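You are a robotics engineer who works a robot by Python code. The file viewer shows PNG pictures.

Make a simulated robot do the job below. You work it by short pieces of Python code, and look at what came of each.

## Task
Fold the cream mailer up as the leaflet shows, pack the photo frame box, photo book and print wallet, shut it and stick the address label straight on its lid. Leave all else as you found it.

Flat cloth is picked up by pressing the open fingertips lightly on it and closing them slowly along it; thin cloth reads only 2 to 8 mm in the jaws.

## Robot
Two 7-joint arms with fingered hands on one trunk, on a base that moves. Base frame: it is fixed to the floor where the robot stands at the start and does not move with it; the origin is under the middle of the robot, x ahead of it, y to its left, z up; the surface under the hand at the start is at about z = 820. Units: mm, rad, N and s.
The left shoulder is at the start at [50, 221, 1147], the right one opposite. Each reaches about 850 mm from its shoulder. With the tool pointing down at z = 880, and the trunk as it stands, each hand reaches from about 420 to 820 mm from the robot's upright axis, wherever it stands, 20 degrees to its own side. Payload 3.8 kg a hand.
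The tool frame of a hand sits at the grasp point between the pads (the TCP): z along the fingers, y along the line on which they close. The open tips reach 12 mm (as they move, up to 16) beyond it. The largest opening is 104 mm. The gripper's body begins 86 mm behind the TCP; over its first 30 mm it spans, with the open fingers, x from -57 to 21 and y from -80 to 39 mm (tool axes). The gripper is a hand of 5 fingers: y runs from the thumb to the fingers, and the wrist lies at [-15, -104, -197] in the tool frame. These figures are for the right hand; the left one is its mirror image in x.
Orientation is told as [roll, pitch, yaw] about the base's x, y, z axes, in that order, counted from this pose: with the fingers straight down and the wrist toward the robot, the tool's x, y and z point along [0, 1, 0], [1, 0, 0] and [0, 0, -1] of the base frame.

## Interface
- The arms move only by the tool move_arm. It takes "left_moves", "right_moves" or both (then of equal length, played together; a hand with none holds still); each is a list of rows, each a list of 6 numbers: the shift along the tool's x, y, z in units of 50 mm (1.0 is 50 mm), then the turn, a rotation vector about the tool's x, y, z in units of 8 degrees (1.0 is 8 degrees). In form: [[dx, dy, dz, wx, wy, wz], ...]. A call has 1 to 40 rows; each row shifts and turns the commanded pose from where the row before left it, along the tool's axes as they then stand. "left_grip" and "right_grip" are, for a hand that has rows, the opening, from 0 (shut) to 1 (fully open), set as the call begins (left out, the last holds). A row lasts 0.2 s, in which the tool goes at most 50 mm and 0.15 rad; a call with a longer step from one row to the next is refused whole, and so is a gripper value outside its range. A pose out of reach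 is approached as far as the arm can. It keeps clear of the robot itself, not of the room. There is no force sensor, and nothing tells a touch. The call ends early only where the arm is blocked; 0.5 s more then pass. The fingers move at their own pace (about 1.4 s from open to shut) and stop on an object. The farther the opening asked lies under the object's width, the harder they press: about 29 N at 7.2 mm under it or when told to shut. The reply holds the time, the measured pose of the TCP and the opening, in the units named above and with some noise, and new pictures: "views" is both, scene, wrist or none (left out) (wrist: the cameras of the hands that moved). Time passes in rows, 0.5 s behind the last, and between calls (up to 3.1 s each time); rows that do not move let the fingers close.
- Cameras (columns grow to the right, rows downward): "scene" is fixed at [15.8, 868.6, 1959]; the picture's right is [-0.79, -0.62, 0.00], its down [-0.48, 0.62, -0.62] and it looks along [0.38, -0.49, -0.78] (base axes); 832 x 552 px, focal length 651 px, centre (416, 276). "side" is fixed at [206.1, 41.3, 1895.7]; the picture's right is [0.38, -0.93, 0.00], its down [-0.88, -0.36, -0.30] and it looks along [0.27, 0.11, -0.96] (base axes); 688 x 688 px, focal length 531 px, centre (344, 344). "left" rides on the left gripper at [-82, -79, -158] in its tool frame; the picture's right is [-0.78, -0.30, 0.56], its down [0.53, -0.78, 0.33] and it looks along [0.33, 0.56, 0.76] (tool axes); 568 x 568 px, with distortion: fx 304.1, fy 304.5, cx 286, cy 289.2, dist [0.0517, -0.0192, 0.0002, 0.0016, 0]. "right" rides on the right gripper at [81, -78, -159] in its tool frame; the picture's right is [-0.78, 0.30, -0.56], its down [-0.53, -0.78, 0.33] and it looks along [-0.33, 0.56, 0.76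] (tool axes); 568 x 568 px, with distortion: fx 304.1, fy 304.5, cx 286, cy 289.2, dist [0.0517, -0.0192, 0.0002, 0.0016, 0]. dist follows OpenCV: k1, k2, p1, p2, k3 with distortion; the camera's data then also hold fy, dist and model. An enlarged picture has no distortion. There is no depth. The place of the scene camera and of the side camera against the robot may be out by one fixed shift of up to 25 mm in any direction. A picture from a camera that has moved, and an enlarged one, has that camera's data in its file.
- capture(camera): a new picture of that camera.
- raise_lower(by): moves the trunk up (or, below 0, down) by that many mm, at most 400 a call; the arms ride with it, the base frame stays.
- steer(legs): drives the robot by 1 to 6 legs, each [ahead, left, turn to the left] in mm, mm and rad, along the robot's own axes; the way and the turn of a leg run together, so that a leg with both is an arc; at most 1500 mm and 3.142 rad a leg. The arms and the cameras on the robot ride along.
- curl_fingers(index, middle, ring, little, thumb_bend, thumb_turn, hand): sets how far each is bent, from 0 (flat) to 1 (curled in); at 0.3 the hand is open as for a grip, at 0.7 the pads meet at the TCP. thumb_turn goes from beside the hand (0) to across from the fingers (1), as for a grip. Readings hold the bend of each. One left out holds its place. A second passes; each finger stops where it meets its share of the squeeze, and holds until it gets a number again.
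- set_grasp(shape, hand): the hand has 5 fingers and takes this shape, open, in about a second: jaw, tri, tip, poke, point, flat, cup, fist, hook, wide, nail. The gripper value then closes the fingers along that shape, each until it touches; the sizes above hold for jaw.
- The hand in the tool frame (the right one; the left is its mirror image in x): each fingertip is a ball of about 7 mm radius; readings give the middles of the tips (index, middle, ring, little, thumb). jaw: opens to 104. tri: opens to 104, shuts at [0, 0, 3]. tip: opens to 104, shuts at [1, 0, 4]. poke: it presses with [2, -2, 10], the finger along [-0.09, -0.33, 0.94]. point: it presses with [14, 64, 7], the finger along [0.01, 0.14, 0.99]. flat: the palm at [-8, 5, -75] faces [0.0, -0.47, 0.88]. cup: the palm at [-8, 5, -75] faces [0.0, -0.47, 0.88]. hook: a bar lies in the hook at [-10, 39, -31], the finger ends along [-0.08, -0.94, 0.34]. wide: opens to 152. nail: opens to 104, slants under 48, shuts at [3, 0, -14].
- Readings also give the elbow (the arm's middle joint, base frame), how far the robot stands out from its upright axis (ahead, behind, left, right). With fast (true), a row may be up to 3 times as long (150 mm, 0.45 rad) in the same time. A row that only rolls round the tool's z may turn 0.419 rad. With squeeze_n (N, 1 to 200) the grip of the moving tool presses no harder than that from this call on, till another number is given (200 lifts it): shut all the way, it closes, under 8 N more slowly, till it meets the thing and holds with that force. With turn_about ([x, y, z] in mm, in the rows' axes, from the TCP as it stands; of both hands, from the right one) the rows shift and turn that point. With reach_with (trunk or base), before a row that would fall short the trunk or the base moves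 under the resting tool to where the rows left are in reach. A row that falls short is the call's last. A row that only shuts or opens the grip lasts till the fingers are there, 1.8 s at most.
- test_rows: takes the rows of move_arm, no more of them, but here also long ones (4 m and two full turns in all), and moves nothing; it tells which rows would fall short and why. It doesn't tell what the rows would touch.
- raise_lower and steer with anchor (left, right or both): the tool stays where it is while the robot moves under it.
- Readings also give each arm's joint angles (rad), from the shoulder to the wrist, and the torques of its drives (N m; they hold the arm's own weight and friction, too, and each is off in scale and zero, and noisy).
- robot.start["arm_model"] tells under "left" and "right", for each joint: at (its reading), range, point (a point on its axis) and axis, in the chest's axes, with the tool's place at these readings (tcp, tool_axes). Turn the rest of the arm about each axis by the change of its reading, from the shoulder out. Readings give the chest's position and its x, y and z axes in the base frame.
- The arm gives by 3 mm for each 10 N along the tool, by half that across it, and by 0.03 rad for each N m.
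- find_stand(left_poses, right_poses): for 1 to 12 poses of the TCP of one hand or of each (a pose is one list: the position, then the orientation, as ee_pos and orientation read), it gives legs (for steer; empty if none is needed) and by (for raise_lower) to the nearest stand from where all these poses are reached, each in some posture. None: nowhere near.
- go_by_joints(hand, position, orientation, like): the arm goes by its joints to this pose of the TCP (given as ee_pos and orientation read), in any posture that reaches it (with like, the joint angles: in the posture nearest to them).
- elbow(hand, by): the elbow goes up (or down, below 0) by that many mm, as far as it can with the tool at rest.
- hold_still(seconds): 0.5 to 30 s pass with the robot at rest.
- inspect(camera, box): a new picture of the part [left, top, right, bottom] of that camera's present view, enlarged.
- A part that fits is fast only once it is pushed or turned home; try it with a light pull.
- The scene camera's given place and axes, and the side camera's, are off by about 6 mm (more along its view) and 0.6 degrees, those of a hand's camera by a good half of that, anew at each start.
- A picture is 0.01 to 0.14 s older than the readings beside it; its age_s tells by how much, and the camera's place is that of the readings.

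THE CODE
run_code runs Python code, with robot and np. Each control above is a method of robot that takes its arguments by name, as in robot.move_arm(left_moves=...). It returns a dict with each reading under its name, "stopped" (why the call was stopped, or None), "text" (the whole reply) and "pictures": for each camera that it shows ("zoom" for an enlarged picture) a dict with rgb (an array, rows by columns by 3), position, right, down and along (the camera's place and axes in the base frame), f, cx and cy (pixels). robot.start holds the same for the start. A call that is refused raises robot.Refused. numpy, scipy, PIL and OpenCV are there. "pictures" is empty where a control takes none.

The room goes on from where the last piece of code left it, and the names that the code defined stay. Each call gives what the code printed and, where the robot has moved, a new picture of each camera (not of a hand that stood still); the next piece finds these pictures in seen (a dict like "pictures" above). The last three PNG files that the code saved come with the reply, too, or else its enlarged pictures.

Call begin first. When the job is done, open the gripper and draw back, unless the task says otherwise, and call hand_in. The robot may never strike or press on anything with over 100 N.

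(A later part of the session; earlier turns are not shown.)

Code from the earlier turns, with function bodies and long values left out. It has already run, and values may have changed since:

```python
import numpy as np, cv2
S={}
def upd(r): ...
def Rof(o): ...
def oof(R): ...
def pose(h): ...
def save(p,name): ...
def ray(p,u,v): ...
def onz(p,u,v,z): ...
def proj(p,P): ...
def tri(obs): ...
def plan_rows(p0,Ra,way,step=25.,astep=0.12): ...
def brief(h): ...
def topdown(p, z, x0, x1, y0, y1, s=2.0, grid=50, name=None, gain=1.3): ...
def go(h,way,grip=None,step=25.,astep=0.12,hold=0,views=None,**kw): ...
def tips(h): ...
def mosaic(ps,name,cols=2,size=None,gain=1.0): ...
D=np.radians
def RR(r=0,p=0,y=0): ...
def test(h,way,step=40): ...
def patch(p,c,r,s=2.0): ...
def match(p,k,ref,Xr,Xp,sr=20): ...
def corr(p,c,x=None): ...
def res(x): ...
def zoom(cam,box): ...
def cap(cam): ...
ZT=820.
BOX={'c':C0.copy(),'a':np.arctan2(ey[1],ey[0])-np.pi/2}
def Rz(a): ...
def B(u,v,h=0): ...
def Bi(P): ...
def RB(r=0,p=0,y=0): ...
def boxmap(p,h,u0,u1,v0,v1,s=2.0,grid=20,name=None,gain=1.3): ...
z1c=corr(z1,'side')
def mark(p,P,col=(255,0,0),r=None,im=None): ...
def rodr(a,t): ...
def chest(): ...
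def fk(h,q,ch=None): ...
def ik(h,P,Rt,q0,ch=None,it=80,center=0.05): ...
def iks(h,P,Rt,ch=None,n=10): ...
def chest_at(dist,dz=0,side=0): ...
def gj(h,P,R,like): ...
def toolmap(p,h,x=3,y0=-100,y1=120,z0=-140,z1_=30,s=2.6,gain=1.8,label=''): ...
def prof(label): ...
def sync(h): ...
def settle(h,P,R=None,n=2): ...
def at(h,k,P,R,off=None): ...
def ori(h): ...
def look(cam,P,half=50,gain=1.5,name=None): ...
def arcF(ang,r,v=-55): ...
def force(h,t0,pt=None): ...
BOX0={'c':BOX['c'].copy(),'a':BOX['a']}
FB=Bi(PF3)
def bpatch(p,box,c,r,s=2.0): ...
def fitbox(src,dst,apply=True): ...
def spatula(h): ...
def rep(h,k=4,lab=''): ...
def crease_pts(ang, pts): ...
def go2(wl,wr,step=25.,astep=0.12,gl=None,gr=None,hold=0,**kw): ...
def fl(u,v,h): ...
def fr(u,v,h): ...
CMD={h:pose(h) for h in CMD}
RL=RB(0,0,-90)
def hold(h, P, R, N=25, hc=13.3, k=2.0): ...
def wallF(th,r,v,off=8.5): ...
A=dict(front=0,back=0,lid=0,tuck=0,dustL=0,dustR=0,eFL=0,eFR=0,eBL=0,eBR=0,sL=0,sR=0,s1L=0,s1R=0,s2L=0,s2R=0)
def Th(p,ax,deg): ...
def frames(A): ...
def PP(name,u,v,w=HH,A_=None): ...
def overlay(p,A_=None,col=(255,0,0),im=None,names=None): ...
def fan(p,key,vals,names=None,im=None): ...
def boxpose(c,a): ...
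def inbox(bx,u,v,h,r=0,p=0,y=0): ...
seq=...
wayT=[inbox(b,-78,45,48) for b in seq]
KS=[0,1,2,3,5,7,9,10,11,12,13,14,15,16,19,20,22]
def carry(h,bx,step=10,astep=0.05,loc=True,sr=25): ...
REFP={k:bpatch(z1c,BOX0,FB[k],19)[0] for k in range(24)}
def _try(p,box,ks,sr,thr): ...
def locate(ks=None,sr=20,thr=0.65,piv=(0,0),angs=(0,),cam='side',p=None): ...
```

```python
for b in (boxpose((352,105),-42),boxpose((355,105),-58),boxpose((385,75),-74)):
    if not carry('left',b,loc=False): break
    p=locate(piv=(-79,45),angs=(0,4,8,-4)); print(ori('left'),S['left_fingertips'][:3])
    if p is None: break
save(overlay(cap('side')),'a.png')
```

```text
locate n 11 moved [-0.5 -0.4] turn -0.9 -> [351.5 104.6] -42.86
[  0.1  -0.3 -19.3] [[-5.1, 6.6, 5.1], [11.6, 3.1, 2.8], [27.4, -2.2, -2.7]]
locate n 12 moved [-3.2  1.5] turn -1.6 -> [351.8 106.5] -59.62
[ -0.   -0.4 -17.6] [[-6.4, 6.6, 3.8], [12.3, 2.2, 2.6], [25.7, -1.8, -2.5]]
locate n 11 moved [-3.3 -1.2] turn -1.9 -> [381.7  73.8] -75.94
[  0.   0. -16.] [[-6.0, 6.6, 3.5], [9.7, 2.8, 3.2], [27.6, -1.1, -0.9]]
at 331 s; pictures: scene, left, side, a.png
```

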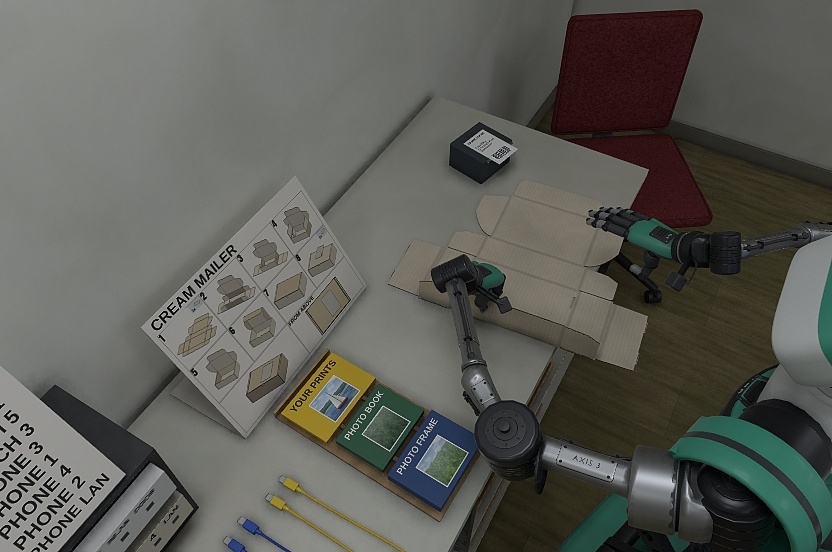

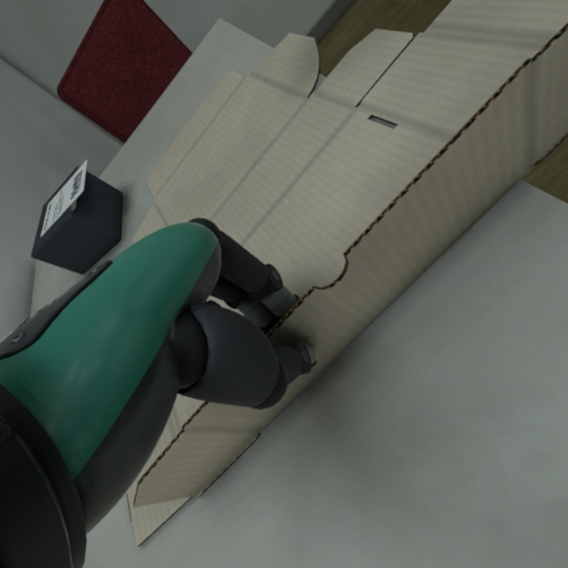

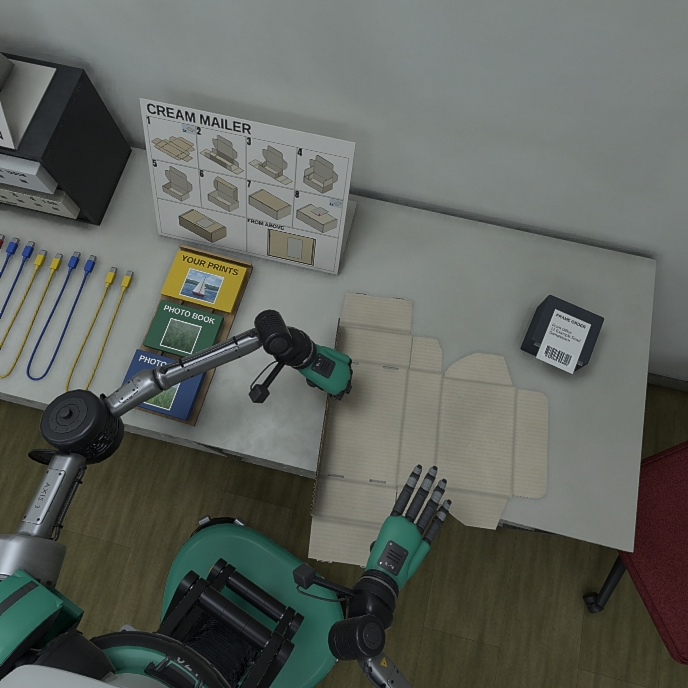

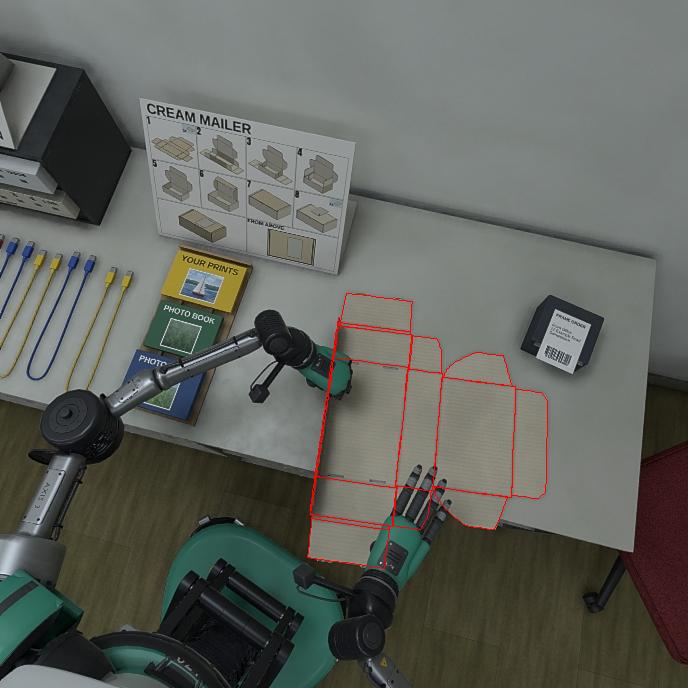

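```python
carry('left',boxpose((400,72),-89),loc=False); p=locate(piv=(-79,45),angs=(0,4,-4))
go('left',(CMD['left'][0],None),grip=0.45,hold=2)
go('left',(CMD['left'][0]+[0,0,100],None),step=20)
p=locate(piv=(-79,45),angs=(0,4,-4))
def Rhand(axis,up):
    # flat right hand: fingers along 'axis', index side towards 'up' (box axes)
    a=np.array(axis,float); a/=np.linalg.norm(a); x=np.array(up,float); x-=a*(x@a); x/=np.linalg.norm(x)
    n=np.cross(x,a)   # = 0.8 z - 0.6 y
    return Rz(BOX['a'])@np.stack([x,0.8*a-0.6*n,0.6*a+0.8*n],1)
def wallB(th,r,v,off=8.5): return B(79+r*np.cos(D(th))+off*np.sin(D(th)),v,1.5+r*np.sin(D(th))-off*np.cos(D(th)))
Rh=Rhand([-0.5,0.87,0],[0,0,1]); FI=np.array([11.6,95.3,-24.])
Rp=RB(0,-35,180); PI_=np.array([13.9,63.3,0.])
def chest_xy(x,y,a,dz=0):
    Rc=np.array(robot.start['chest axes']).T; return np.array([x,y,0])+Rz(D(a))@np.array([11.4,0,1152+dz]),Rz(D(a))@Rc
POS=[('left',B(-60,-40,13),RB())]+[('right',)+at('right',0,wallB(t,160,-153),Rh,FI) for t in (0,60,100)]+[('right',)+at('right',0,wallB(t,60,-30),Rp,PI_) for t in (60,131)]
for st in ((-160,10,0),(-160,-40,0),(-140,-40,5)):
    print(st)
    for h,P,R in POS:
        print('  ',h,[(np.round(q,1).tolist(),round(float(mg),2),int(el[2])) for q,mg,el in iks(h,P,R,chest_xy(*st),n=8)][:2])
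```

```text
locate n 14 moved [ 0.4 -0.6] turn 0.5 -> [400.4  71.4] -88.55
locate n 14 moved [0.1 0.4] turn -0.1 -> [400.5  71.8] -88.68
(-160, 10, 0)
   left [([1.6, 0.8, -1.7, 1.5, -1.1, 0.9, 2.0], 0.85, 1112), ([1.0, 0.6, -0.8, 1.5, -1.6, 1.4, 2.2], 0.64, 992)]
   right [([0.6, 1.3, -1.6, 1.9, -2.2, -0.9, -1.8], 0.59, 1052), ([0.4, 1.3, -1.4, 1.9, 0.9, 0.9, 1.4], 0.59, 1048)]
   right [([0.7, 1.5, -1.5, 2.5, -1.8, -0.6, -2.2], 0.05, 1107), ([0.6, 1.5, -1.4, 2.5, 1.4, 0.6, 1.0], 0.05, 1106)]
   right []
   right [([1.3, 0.7, -1.5, 1.1, -0.4, 1.1, 1.3], 0.86, 1050), ([1.7, -0.2, 2.4, 1.1, 2.0, 1.8, 0.7], 0.15, 1128)]
   right [([1.3, 0.6, -1.6, 1.1, -0.4, 1.0, 1.4], 1.0, 1050), ([0.7, 0.0, -0.0, 1.1, 1.3, -1.6, -1.4], 0.38, 920)]
(-160, -40, 0)
   left [([1.5, 0.9, -1.6, 1.5, -1.1, 1.0, 2.0], 0.92, 1107), ([0.9, 0.7, -0.8, 1.5, -1.6, 1.4, 2.1], 0.61, 1001)]
   right [([0.6, 1.2, -1.6, 2.0, -2.1, -0.8, -1.9], 0.55, 1028), ([0.4, 1.2, -1.4, 2.0, 1.0, 0.8, 1.2], 0.55, 1023)]
   right [([0.6, 1.3, -1.4, 2.5, 1.6, 0.6, 0.6], 0.04, 1057), ([0.7, 1.3, -1.6, 2.5, -1.5, -0.6, -2.5], 0.04, 1064)]
   right [([0.7, 0.9, -1.5, 2.5, 2.2, 0.7, -0.0], 0.06, 972), ([-0.4, 0.2, -0.5, 2.5, -2.5, 0.4, -2.3], 0.06, 889)]
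   right [([1.3, 0.6, -1.6, 1.1, -0.4, 1.0, 1.4], 0.96, 1049), ([1.7, 0.5, -2.4, 1.1, -2.7, -1.1, -2.2], 0.17, 1130)]
   right [([1.3, 0.5, -1.6, 1.1, -0.3, 0.9, 1.4], 0.93, 1049), ([0.8, 0.1, -0.3, 1.1, 1.5, -1.4, -1.4], 0.52, 926)]
(-140, -40, 5)
   left [([1.6, 0.8, -1.7, 1.5, -1.1, 1.0, 2.0], 0.89, 1108), ([1.0, 0.7, -0.9, 1.5, -1.6, 1.4, 2.1], 0.62, 1001)]
   right [([0.4, 1.3, -1.6, 2.0, -2.1, -0.9, -2.0], 0.5, 1041), ([0.3, 1.3, -1.4, 2.0, 1.1, 0.9, 1.1], 0.5, 1038)]
   right []
   right []
   right [([1.3, 0.9, -1.5, 1.3, -0.3, 0.9, 1.3], 1.02, 1057), ([1.8, 0.7, -2.4, 1.3, -2.7, -1.0, -2.2], 0.13, 1142)]
   right [([1.3, 0.7, -1.6, 1.4, -0.3, 0.8, 1.4], 0.96, 1056), ([0.6, 0.2, -0.2, 1.4, 1.5, -1.4, -1.3], 0.57, 900)]
at 336 s; pictures: scene, left, side, 454_zoom.png, 457_zoom.png
```

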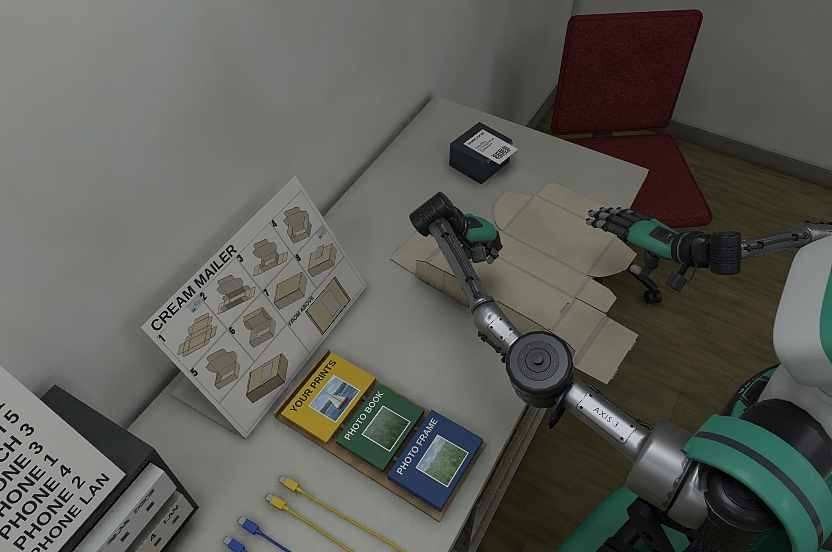

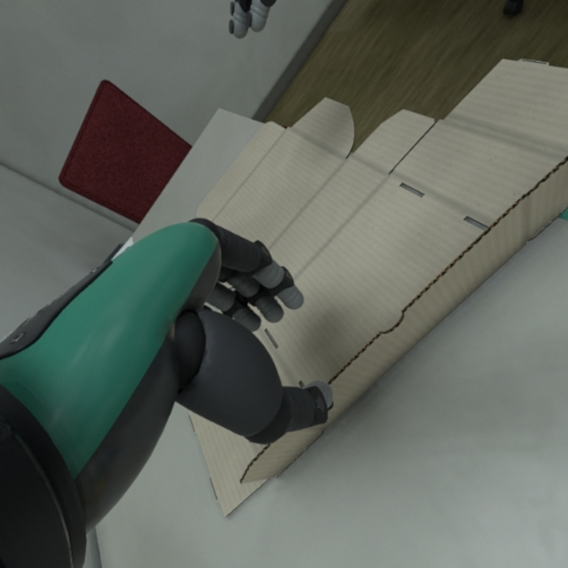

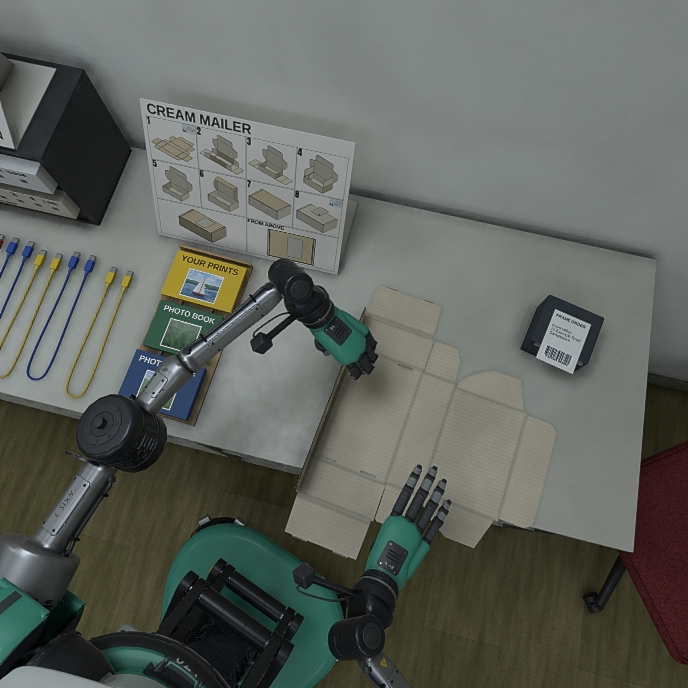

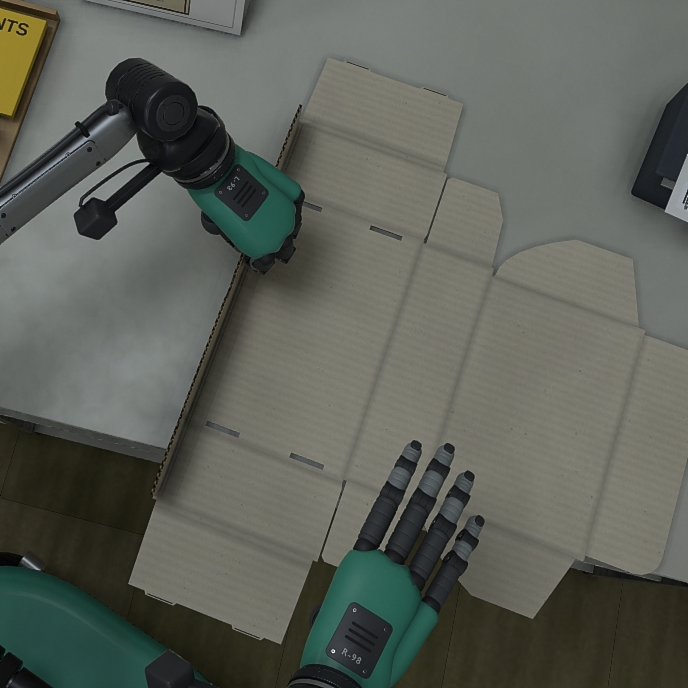

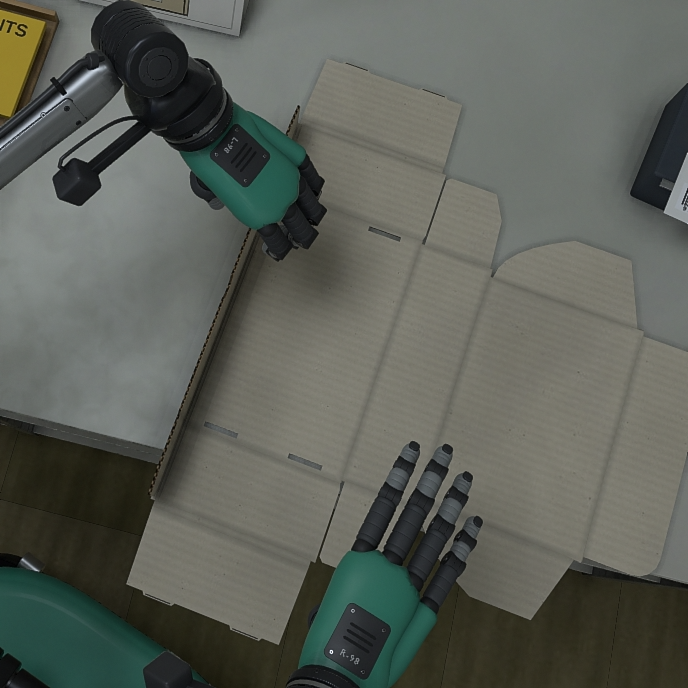

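```python
def drive(x,y,a):
    x0,y0,a0=S['robot x, y, heading']; d=Rz(-a0)@[x-x0,y-y0,0]; da=D(a)-a0
    legs=[[float(d[0]),float(d[1]),0.]]+([[0,0,float(da)]] if abs(da)>0.01 else [])
    r=upd(robot.steer(legs=legs)); print('drive',r['stopped'],S['robot x, y, heading'])
    for h in CMD: CMD[h]=pose(h)
go2(([400,330,1030],RR(0,0,-70)),([200,-150,1060],RR(0,-20,0)),step=30)
drive(-200,-20,0)
print(brief('left'),brief('right'),S['left_joint angles'],S['right_joint angles'])
def Rh_(t): y=D(35+25*t/100); return Rhand([-np.sin(y),np.cos(y),0],[0,0,1])
for t in (0,30,60,100):
    P,R=at('right',0,wallB(t,160,-153),Rh_(t),FI); q,e,mg,pts=ik('right',P,R,[0.5,1.3,-1.4,2.0,1,0.8,1.2]); print(t,np.round(q,1),round(e,1),round(mg,2),pts[3],pts[5])
go('left',(B(-62,-40,150),RB()),grip=0.52,step=30)
upd(robot.curl_fingers(index=0.4,middle=0.4,ring=0.4,little=0.4,hand='left')); upd(robot.hold_still(seconds=0.6)); print(S['left_fingertips'])
```

```text
drive None [-197.0, -14.2, 0.004]
left [ 356.5  227.  1031.6] ori [  0.2  -0.2 -59.3] w 46.3 right [ 338.8  -65.2 1028.3] ori [ -0.1 -19.5   1.5] w 111.8 [1.585, 1.035, -1.182, 1.534, 1.834, -1.293, -0.564] [1.211, 0.555, -0.986, 2.105, 0.38, -1.649, 1.066]
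0 [ 0.4  1.2 -1.2  1.8  0.7  0.8  1.6] 0.0 0.7 [-110.1 -500.3 1025.6] [  51.6 -342.   786.4]
30 [ 0.5  1.4 -1.3  2.   0.6  0.7  1.8] 0.0 0.48 [-110.5 -519.7 1079.6] [  75.3 -349.6  867.5]
60 [ 0.8  1.4 -1.4  2.2  0.4  0.5  2.1] 0.0 0.34 [ -97.7 -520.7 1093.1] [ 101.1 -315.7  929.2]
100 [ 1.2  1.1 -1.7  2.1  0.5  0.4  2.1] 0.0 0.36 [ -19.  -491.3 1081.1] [ 138.7 -231.7  954. ]
[[-6.5, 45.8, 3.6], [11.6, 46.3, 4.1], [28.2, 47.3, 0.3], [43.3, 48.0, -14.9], [-0.1, -34.7, 3.7]]
at 344 s; pictures: scene, right, left, side
```

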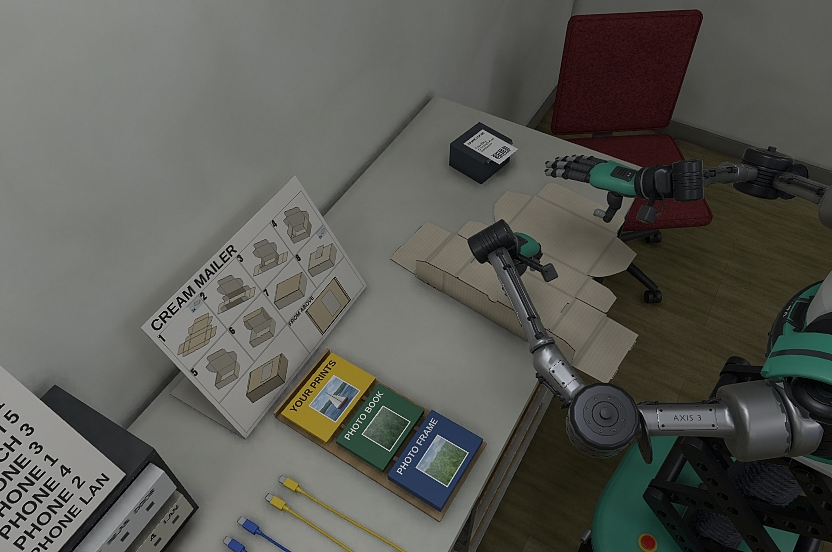

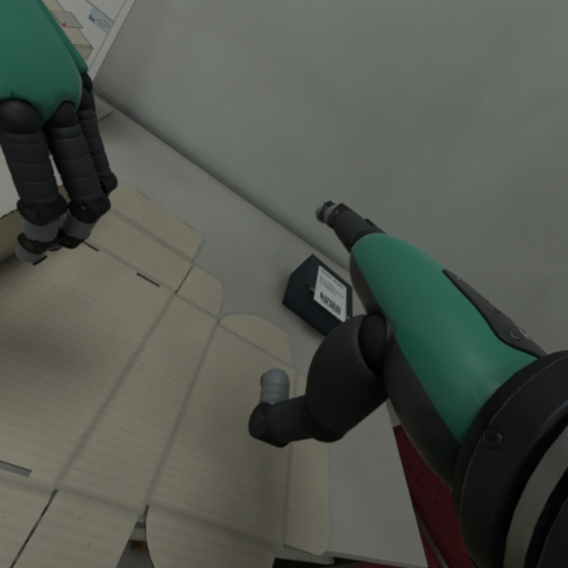

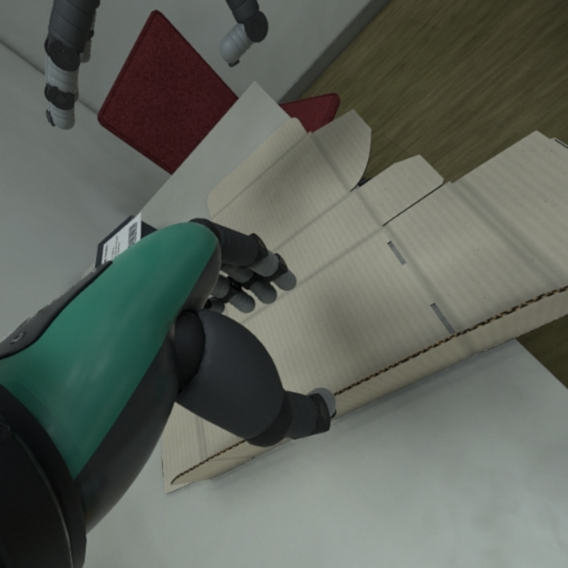

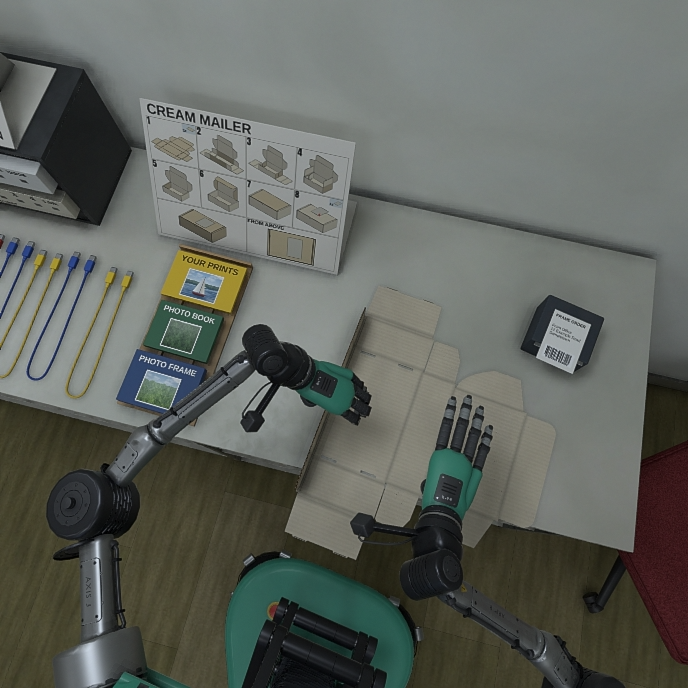

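```python
go('right',([270,-250,1060],RR(0,-20,20)),step=30)
go('left',(B(-61,-40,90),RB()),step=20); settle('left',B(-61,-40,80),RB())
tl=hold('left',B(-61,-40),RB(),20)
upd(robot.set_grasp(shape='flat',hand='right')); upd(robot.hold_still(seconds=1.0)); FI=np.array(S['right_fingertips'][0]); print(S['right_fingertips'])
P,R=at('right',0,B(270,-205,150),Rh_(0),FI); q,e,mg,pts=ik('right',P,R,[0.5,1.3,-1.3,2.0,0.6,0.7,1.8]); print(np.round(q,2),e,mg)
q0=np.array(S['right_joint angles'])
for t in np.linspace(0,1,6):
    p_,R_,pts,_=fk('right',q0+(q-q0)*t); print(p_+R_@FI,pts[5])
```

```text
hold left cmd -0.2 [ -1.   -2.7 -20.6] [11.5 10.3 15.1 30.5  8.5]
[[10.9, 95.9, -24.8], [-11.6, 105.5, -20.6], [-33.9, 96.4, -24.1], [-55.2, 76.5, -36.0], [39.2, 57.4, -47.0]]
[ 0.2  1.8 -1.1  2.4  0.9  0.8  1.6] 3.6523386297984857e-13 0.1428718708044041
[ 342.7 -211.5 1115.8] [ 118.5 -319.5 1208.9]
[ 339.4 -191.7 1074.9] [ 122.5 -327.4 1146.5]
[ 320.7 -180.5 1037.3] [ 111.5 -337.1 1085.3]
[ 289.3 -178.6 1005.9] [  86.2 -348.3 1029. ]
[ 248.6 -186.2  983. ] [  48.2 -360.6  981. ]
[ 201.8 -202.9  970. ] [  -0.3 -373.4  944.1]
at 356 s; pictures: scene, right, left, side
```

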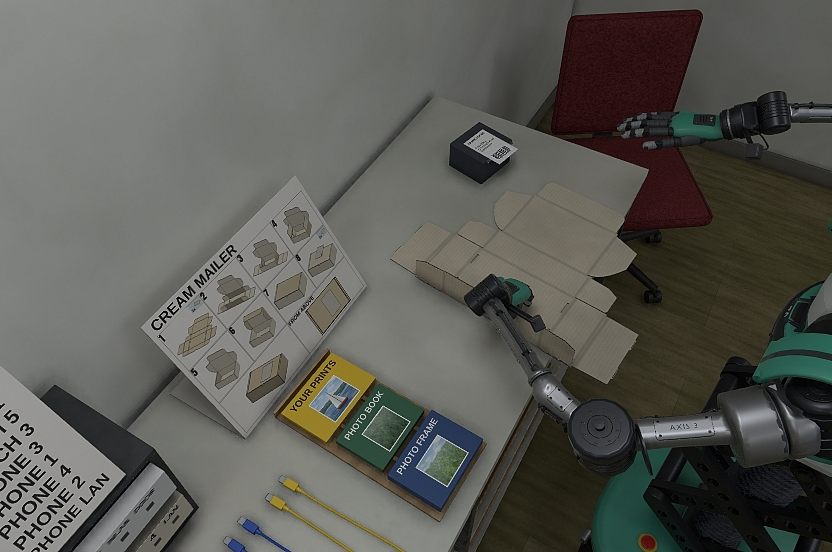

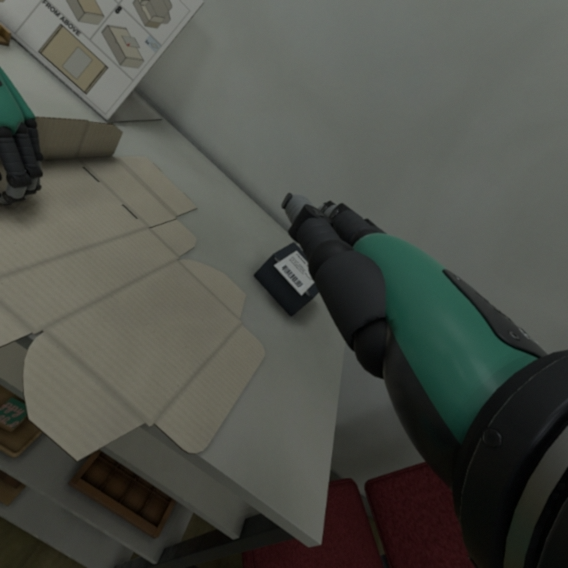

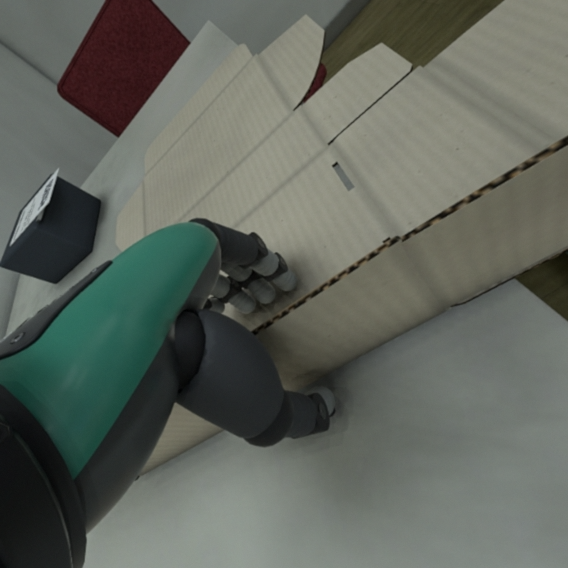

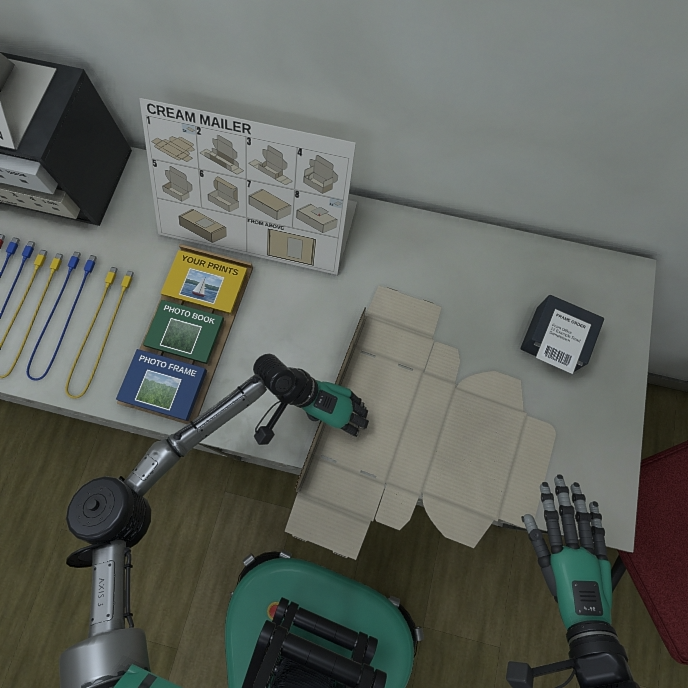

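```python
gj('right',P,R,q)
way=[at('right',0,B(270,-205,-12),Rh_(0),FI),at('right',0,B(240,-154,-12),Rh_(0),FI)]
print(test('right',way+[at('right',0,wallB(t,160,-153),Rh_(t),FI) for t in (0,20,40,60,80,100)])[:200])
go('right',way[:1],step=20); settle('right',*way[0]); go('right',way[1:],step=10); t0=S['right_joint torques']; rep('right',0)
ims=[cap('right')]
for t in (8,18,30,45,60):
    go('right',at('right',0,wallB(t,160,-153),Rh_(t),FI),step=8); rep('right',0,t)
    if t in(18,45): ims.append(cap('right'))
ims.append(cap('left'))
print(Bi(tips('left'))[:,2])
mosaic(ims,'a.png',gain=1.3)
```

```text
right [ 105.4 -176.9  959.8] ori [89.6 -0.1 -0.7] w 96.2 [0.253, 1.834, -1.11, 2.379, 0.949, 0.834, 1.546] [-140.7, -525.5, 1205.6]
every row is in reach
right fingertips at the last pose, as now bent (base frame): [[249.0, 8.0, 981.0], [256.0, 17.0, 959.0], [250.0, 10.0, 937.0], [236.0, -10.0, 915.0], [223.0, -28.0, 1011.0]]
 [ 239.7 -153.2  -11.4] F [0. 0. 0.] [10.9, 95.9, -24.8] [90.1 -0.1 88.3]
8 [ 239.  -153.6   15.7] F [0.  0.6 1.3] [11.2, 97.5, -24.9] [90.1  0.2 90.1]
18 [ 232.6 -153.5   41.9] F [0.1 2.3 2.4] [11.3, 94.9, -24.2] [90.1  0.5 92.5]
30 [ 223.3 -152.6   73. ] F [-0.7  1.9  3. ] [11.1, 97.3, -25.2] [90.1  0.3 95.3]
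45 [ 197.9 -155.2  110.3] F [-1.4  2.   2.6] [12.4, 94.7, -23.7] [90.1  0.1 99. ]
60 [ 168.6 -152.9  135.9] F [-4.6  5.7  2.3] [11.7, 96.0, -25.1] [ 90.2   0.3 102.8]
[10.7  9.7 15.5 30.9 10.2]
at 371 s; pictures: scene, right, side, a.png
```

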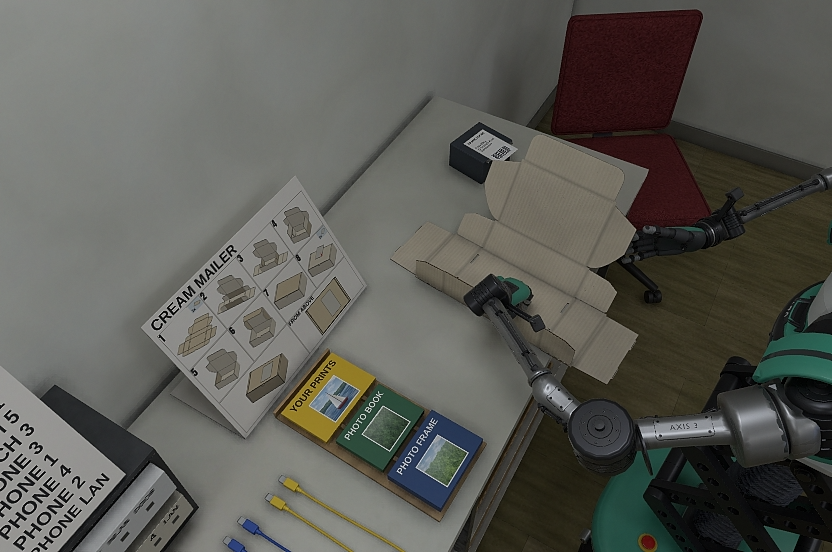

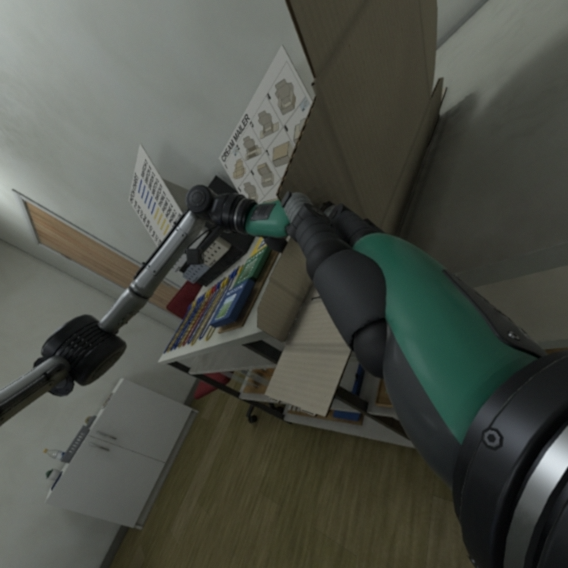

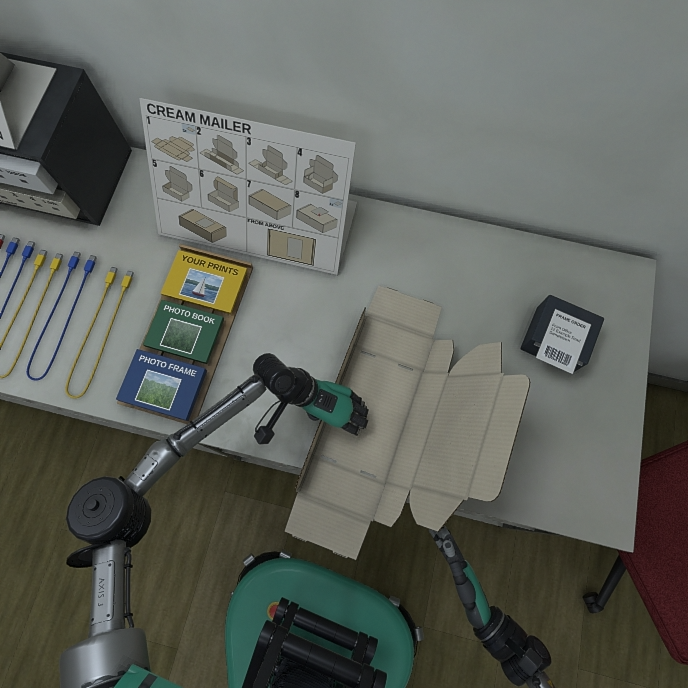

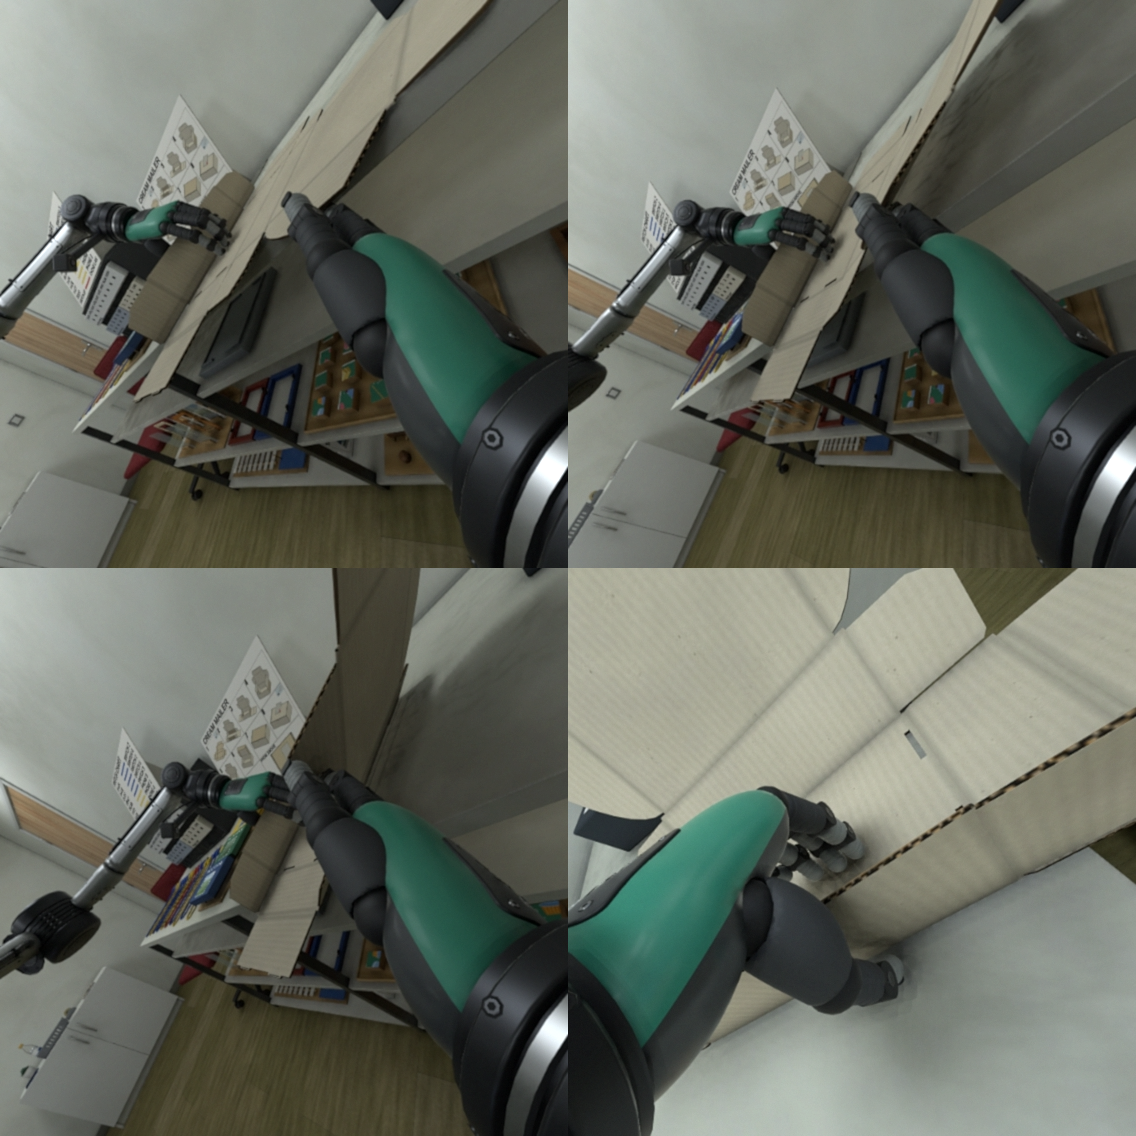

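```python
go('right',[at('right',0,wallB(t,r_,v_),Rh_(t),FI) for t,r_,v_ in ((70,160,-150),(80,156,-143),(90,152,-137),(100,150,-132),(108,150,-130))],step=8); rep('right',0)
A['back']=100
z=look('scene',B(60,0,130),200); i1=fan(z,'back',(90,100,110),['back','lid'])
go('right',[at('right',0,wallB(t,r_,v_),Rh_(t),FI) for t,r_,v_ in ((95,150,-132),(80,156,-143),(65,160,-153),(50,160,-165))]+[at('right',0,B(250,-215,120),Rh_(50),FI)],step=10)
z=look('scene',B(60,0,130),200); i2=fan(z,'back',(55,65,75),['back','lid'])
mosaic([i1,i2],'a.png')
```

```text
[  39.2 -133.8  147.1] F [-15.9  10.5   3.1] [11.6, 94.6, -22.1] [ 89.8  -0.1 114.8]
at 380 s; pictures: scene, right, side, a.png
```

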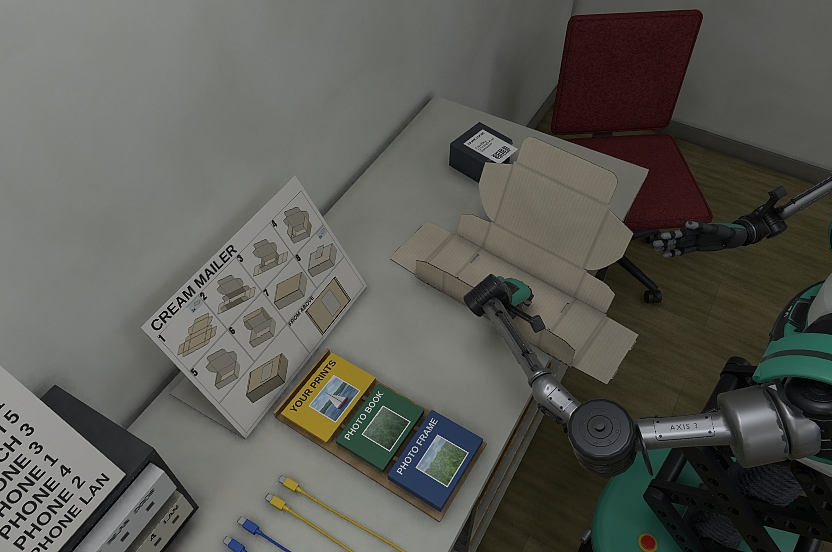

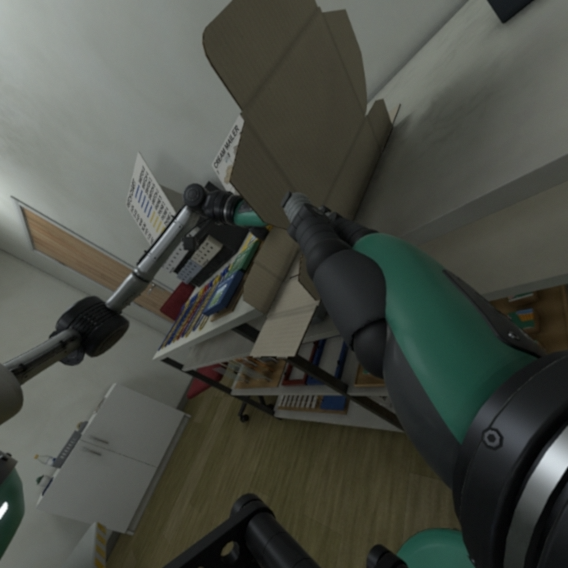

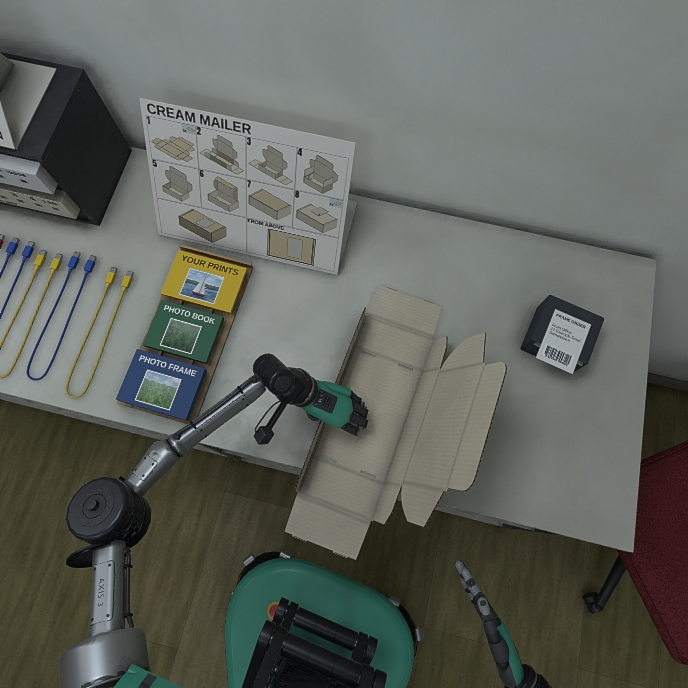

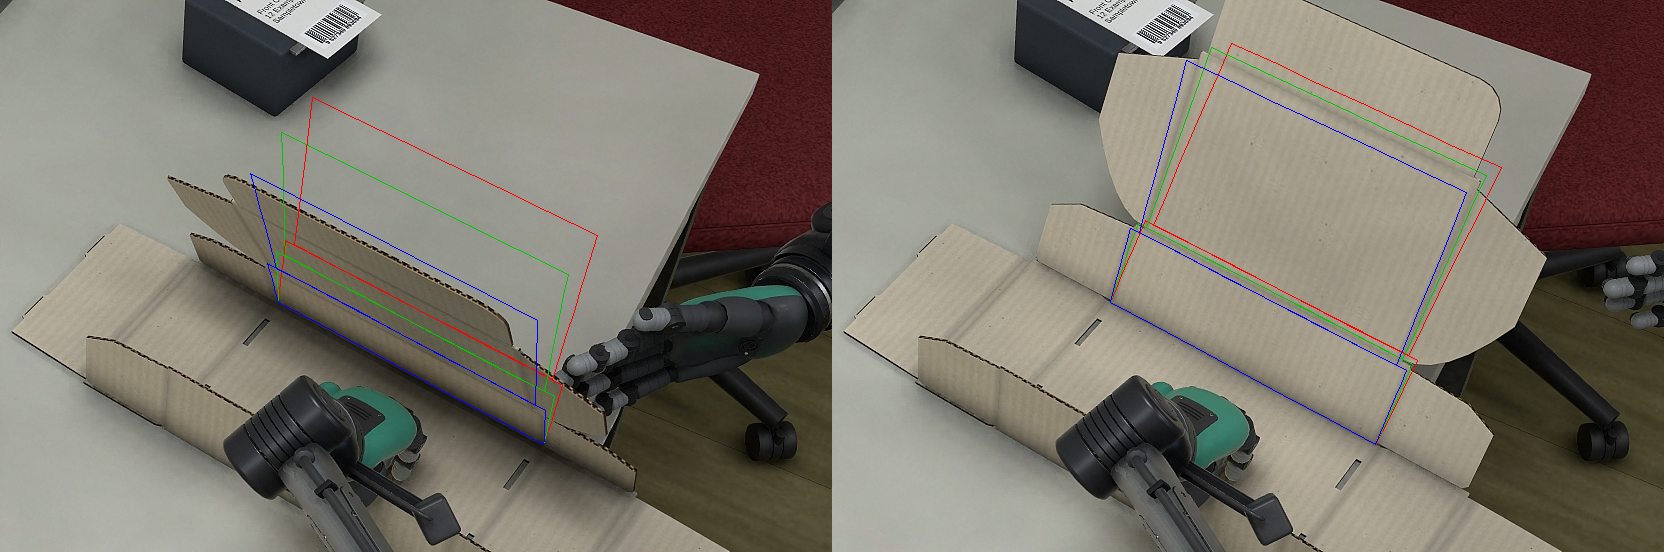

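```python
A['back']=67
upd(robot.set_grasp(shape='point',hand='right')); upd(robot.hold_still(seconds=1.5)); PI_=np.array(S['right_fingertips'][0]); print(PI_)
Rp=RB(0,-33,180)
way=[at('right',0,B(250,-130,130),RB(30,-33,160),PI_),at('right',0,B(220,-30,90),Rp,PI_),at('right',0,wallB(55,58,-30),Rp,PI_)]
t=test('right',way+[at('right',0,wallB(t,58,-30),Rp,PI_) for t in (90,131)]); print(t[:300])
if t.startswith('every'):
    go('right',way,step=20); settle('right',*way[-1]); t0=S['right_joint torques']; rep('right',0)
    for t in (75,90,105,118):
        go('right',at('right',0,wallB(t,58,-30),Rp,PI_),step=6); rep('right',0,t)
    z=look('side',B(60,0,100),200); i1=fan(z,'back',(105,115,125),['back','lid','eBL','eBR'])
    mosaic([i1,cap('left')],'a.png')
```

```text
[13.8 59.2  3.3]
every row is in reach
right fingertips at the last pose, as now bent (base frame): [[371.0, 24.0, 871.0], [397.0, -64.0, 886.0], [412.0, -69.0, 888.0], [424.0, -70.0, 891.0], [368.0, -16.0, 881.0]]
 [117.4 -30.1  45.4] F [0. 0. 0.] [13.8, 59.2, 3.3] [   0.2  -33.1 -179.8]
75 [100.2 -29.   60.7] F [-0.5  0.5  0.8] [12.6, 61.2, -0.4] [   0.2  -33.1 -179.8]
90 [ 84.7 -29.6  63.3] F [-1.2  0.6  0.4] [14.3, 62.4, 0.5] [   0.3  -33.1 -179.9]
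105 [ 71.7 -30.5  64.1] F [-3.3  0.3  0.4] [13.4, 61.8, -0.1] [   0.3  -33.1 -179.9]
118 [ 57.9 -30.3  60.1] F [-3.7  0.8 -0.7] [14.6, 62.1, 0.9] [   0.2  -33.3 -179.8]
at 394 s; pictures: scene, right, side, a.png
```

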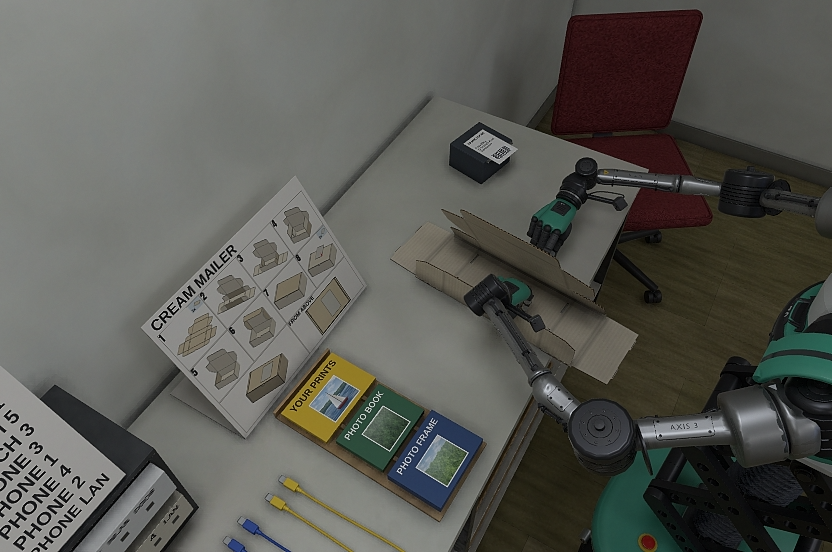

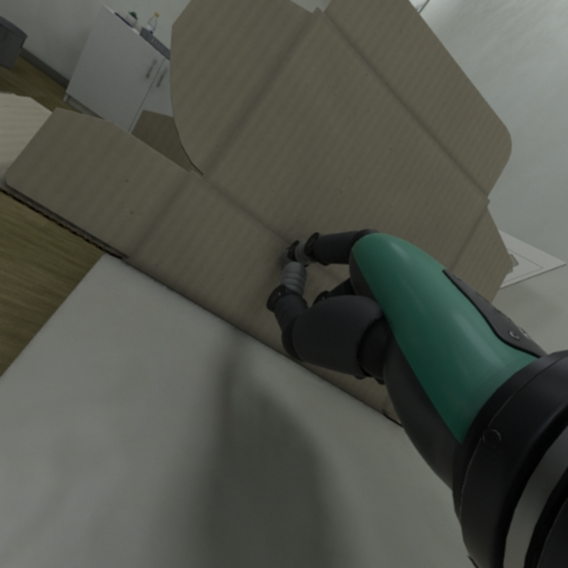

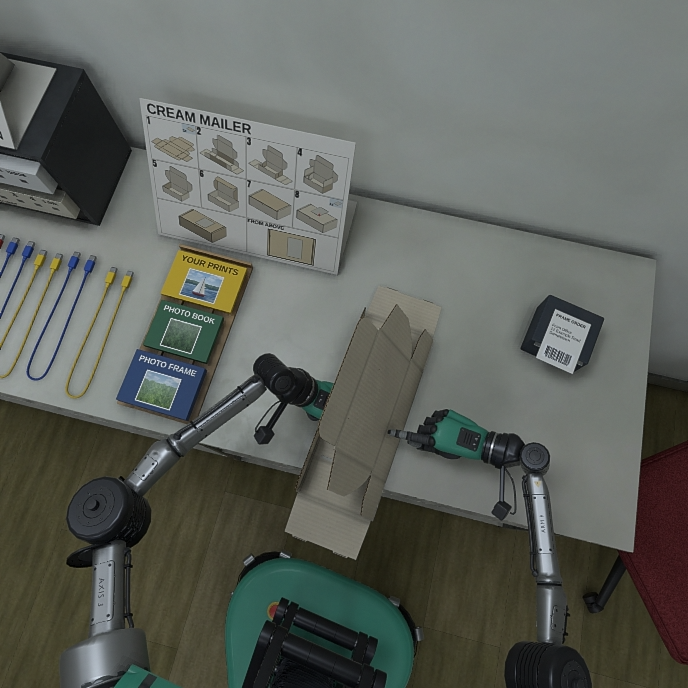

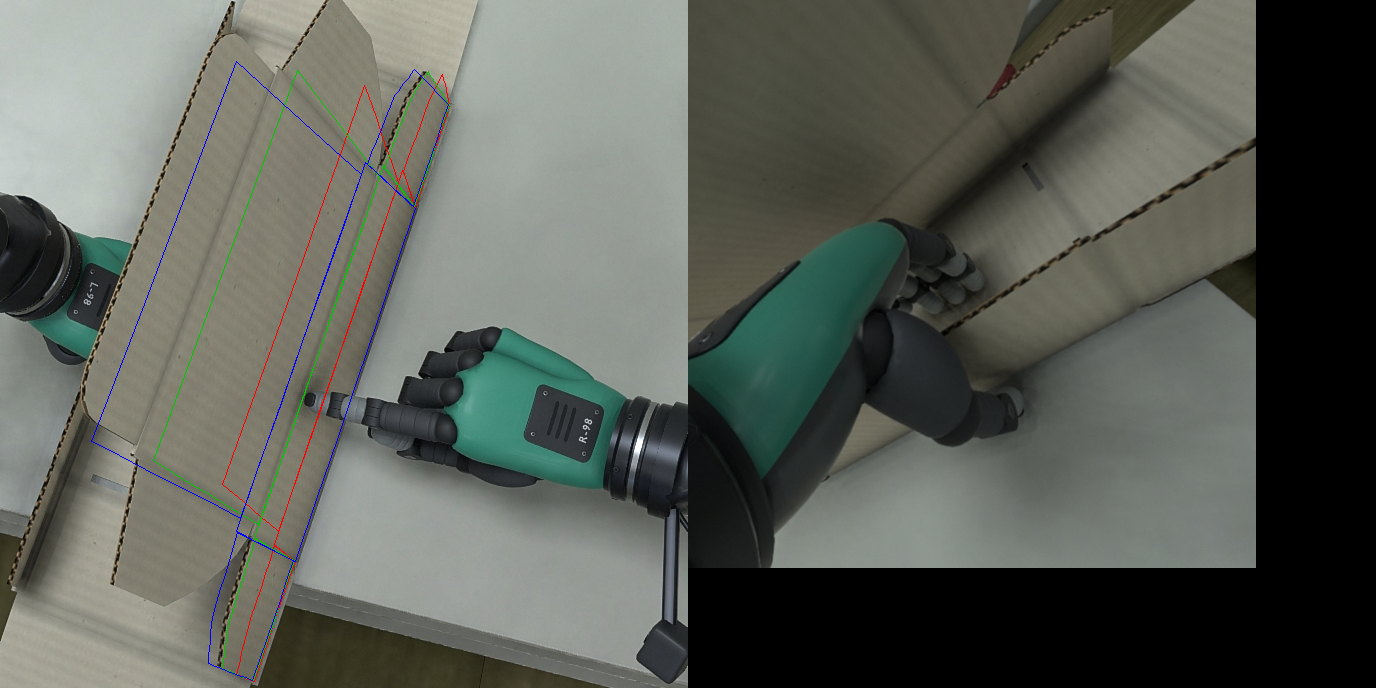

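```python
for t in (125,130.5):
    go('right',at('right',0,wallB(t,57,-30),Rp,PI_),step=4); rep('right',0,t)
z=look('side',B(60,0,100),200); i1=fan(z,'back',(125,130,135),['back','lid','eBL','eBR'])
go('right',[at('right',0,wallB(t,57,-30),Rp,PI_) for t in (120,105,90,75)]+[at('right',0,B(150,-30,60),Rp,PI_)],step=6)
z=look('side',B(80,0,100),200); i2=fan(z,'back',(85,90,95),['back','lid','eBL','eBR'])
mosaic([i1,i2],'a.png')
```

```text
125 [ 53.  -29.5  59.6] F [-3.4  0.4 -1.1] [13.8, 63.9, -0.9] [   0.2  -33.4 -179.9]
130.5 [ 48.8 -30.4  57.7] F [-4.5  0.6 -1.6] [13.8, 61.5, -0.4] [   0.2  -33.4 -179.9]
at 400 s; pictures: scene, right, side, a.png
```

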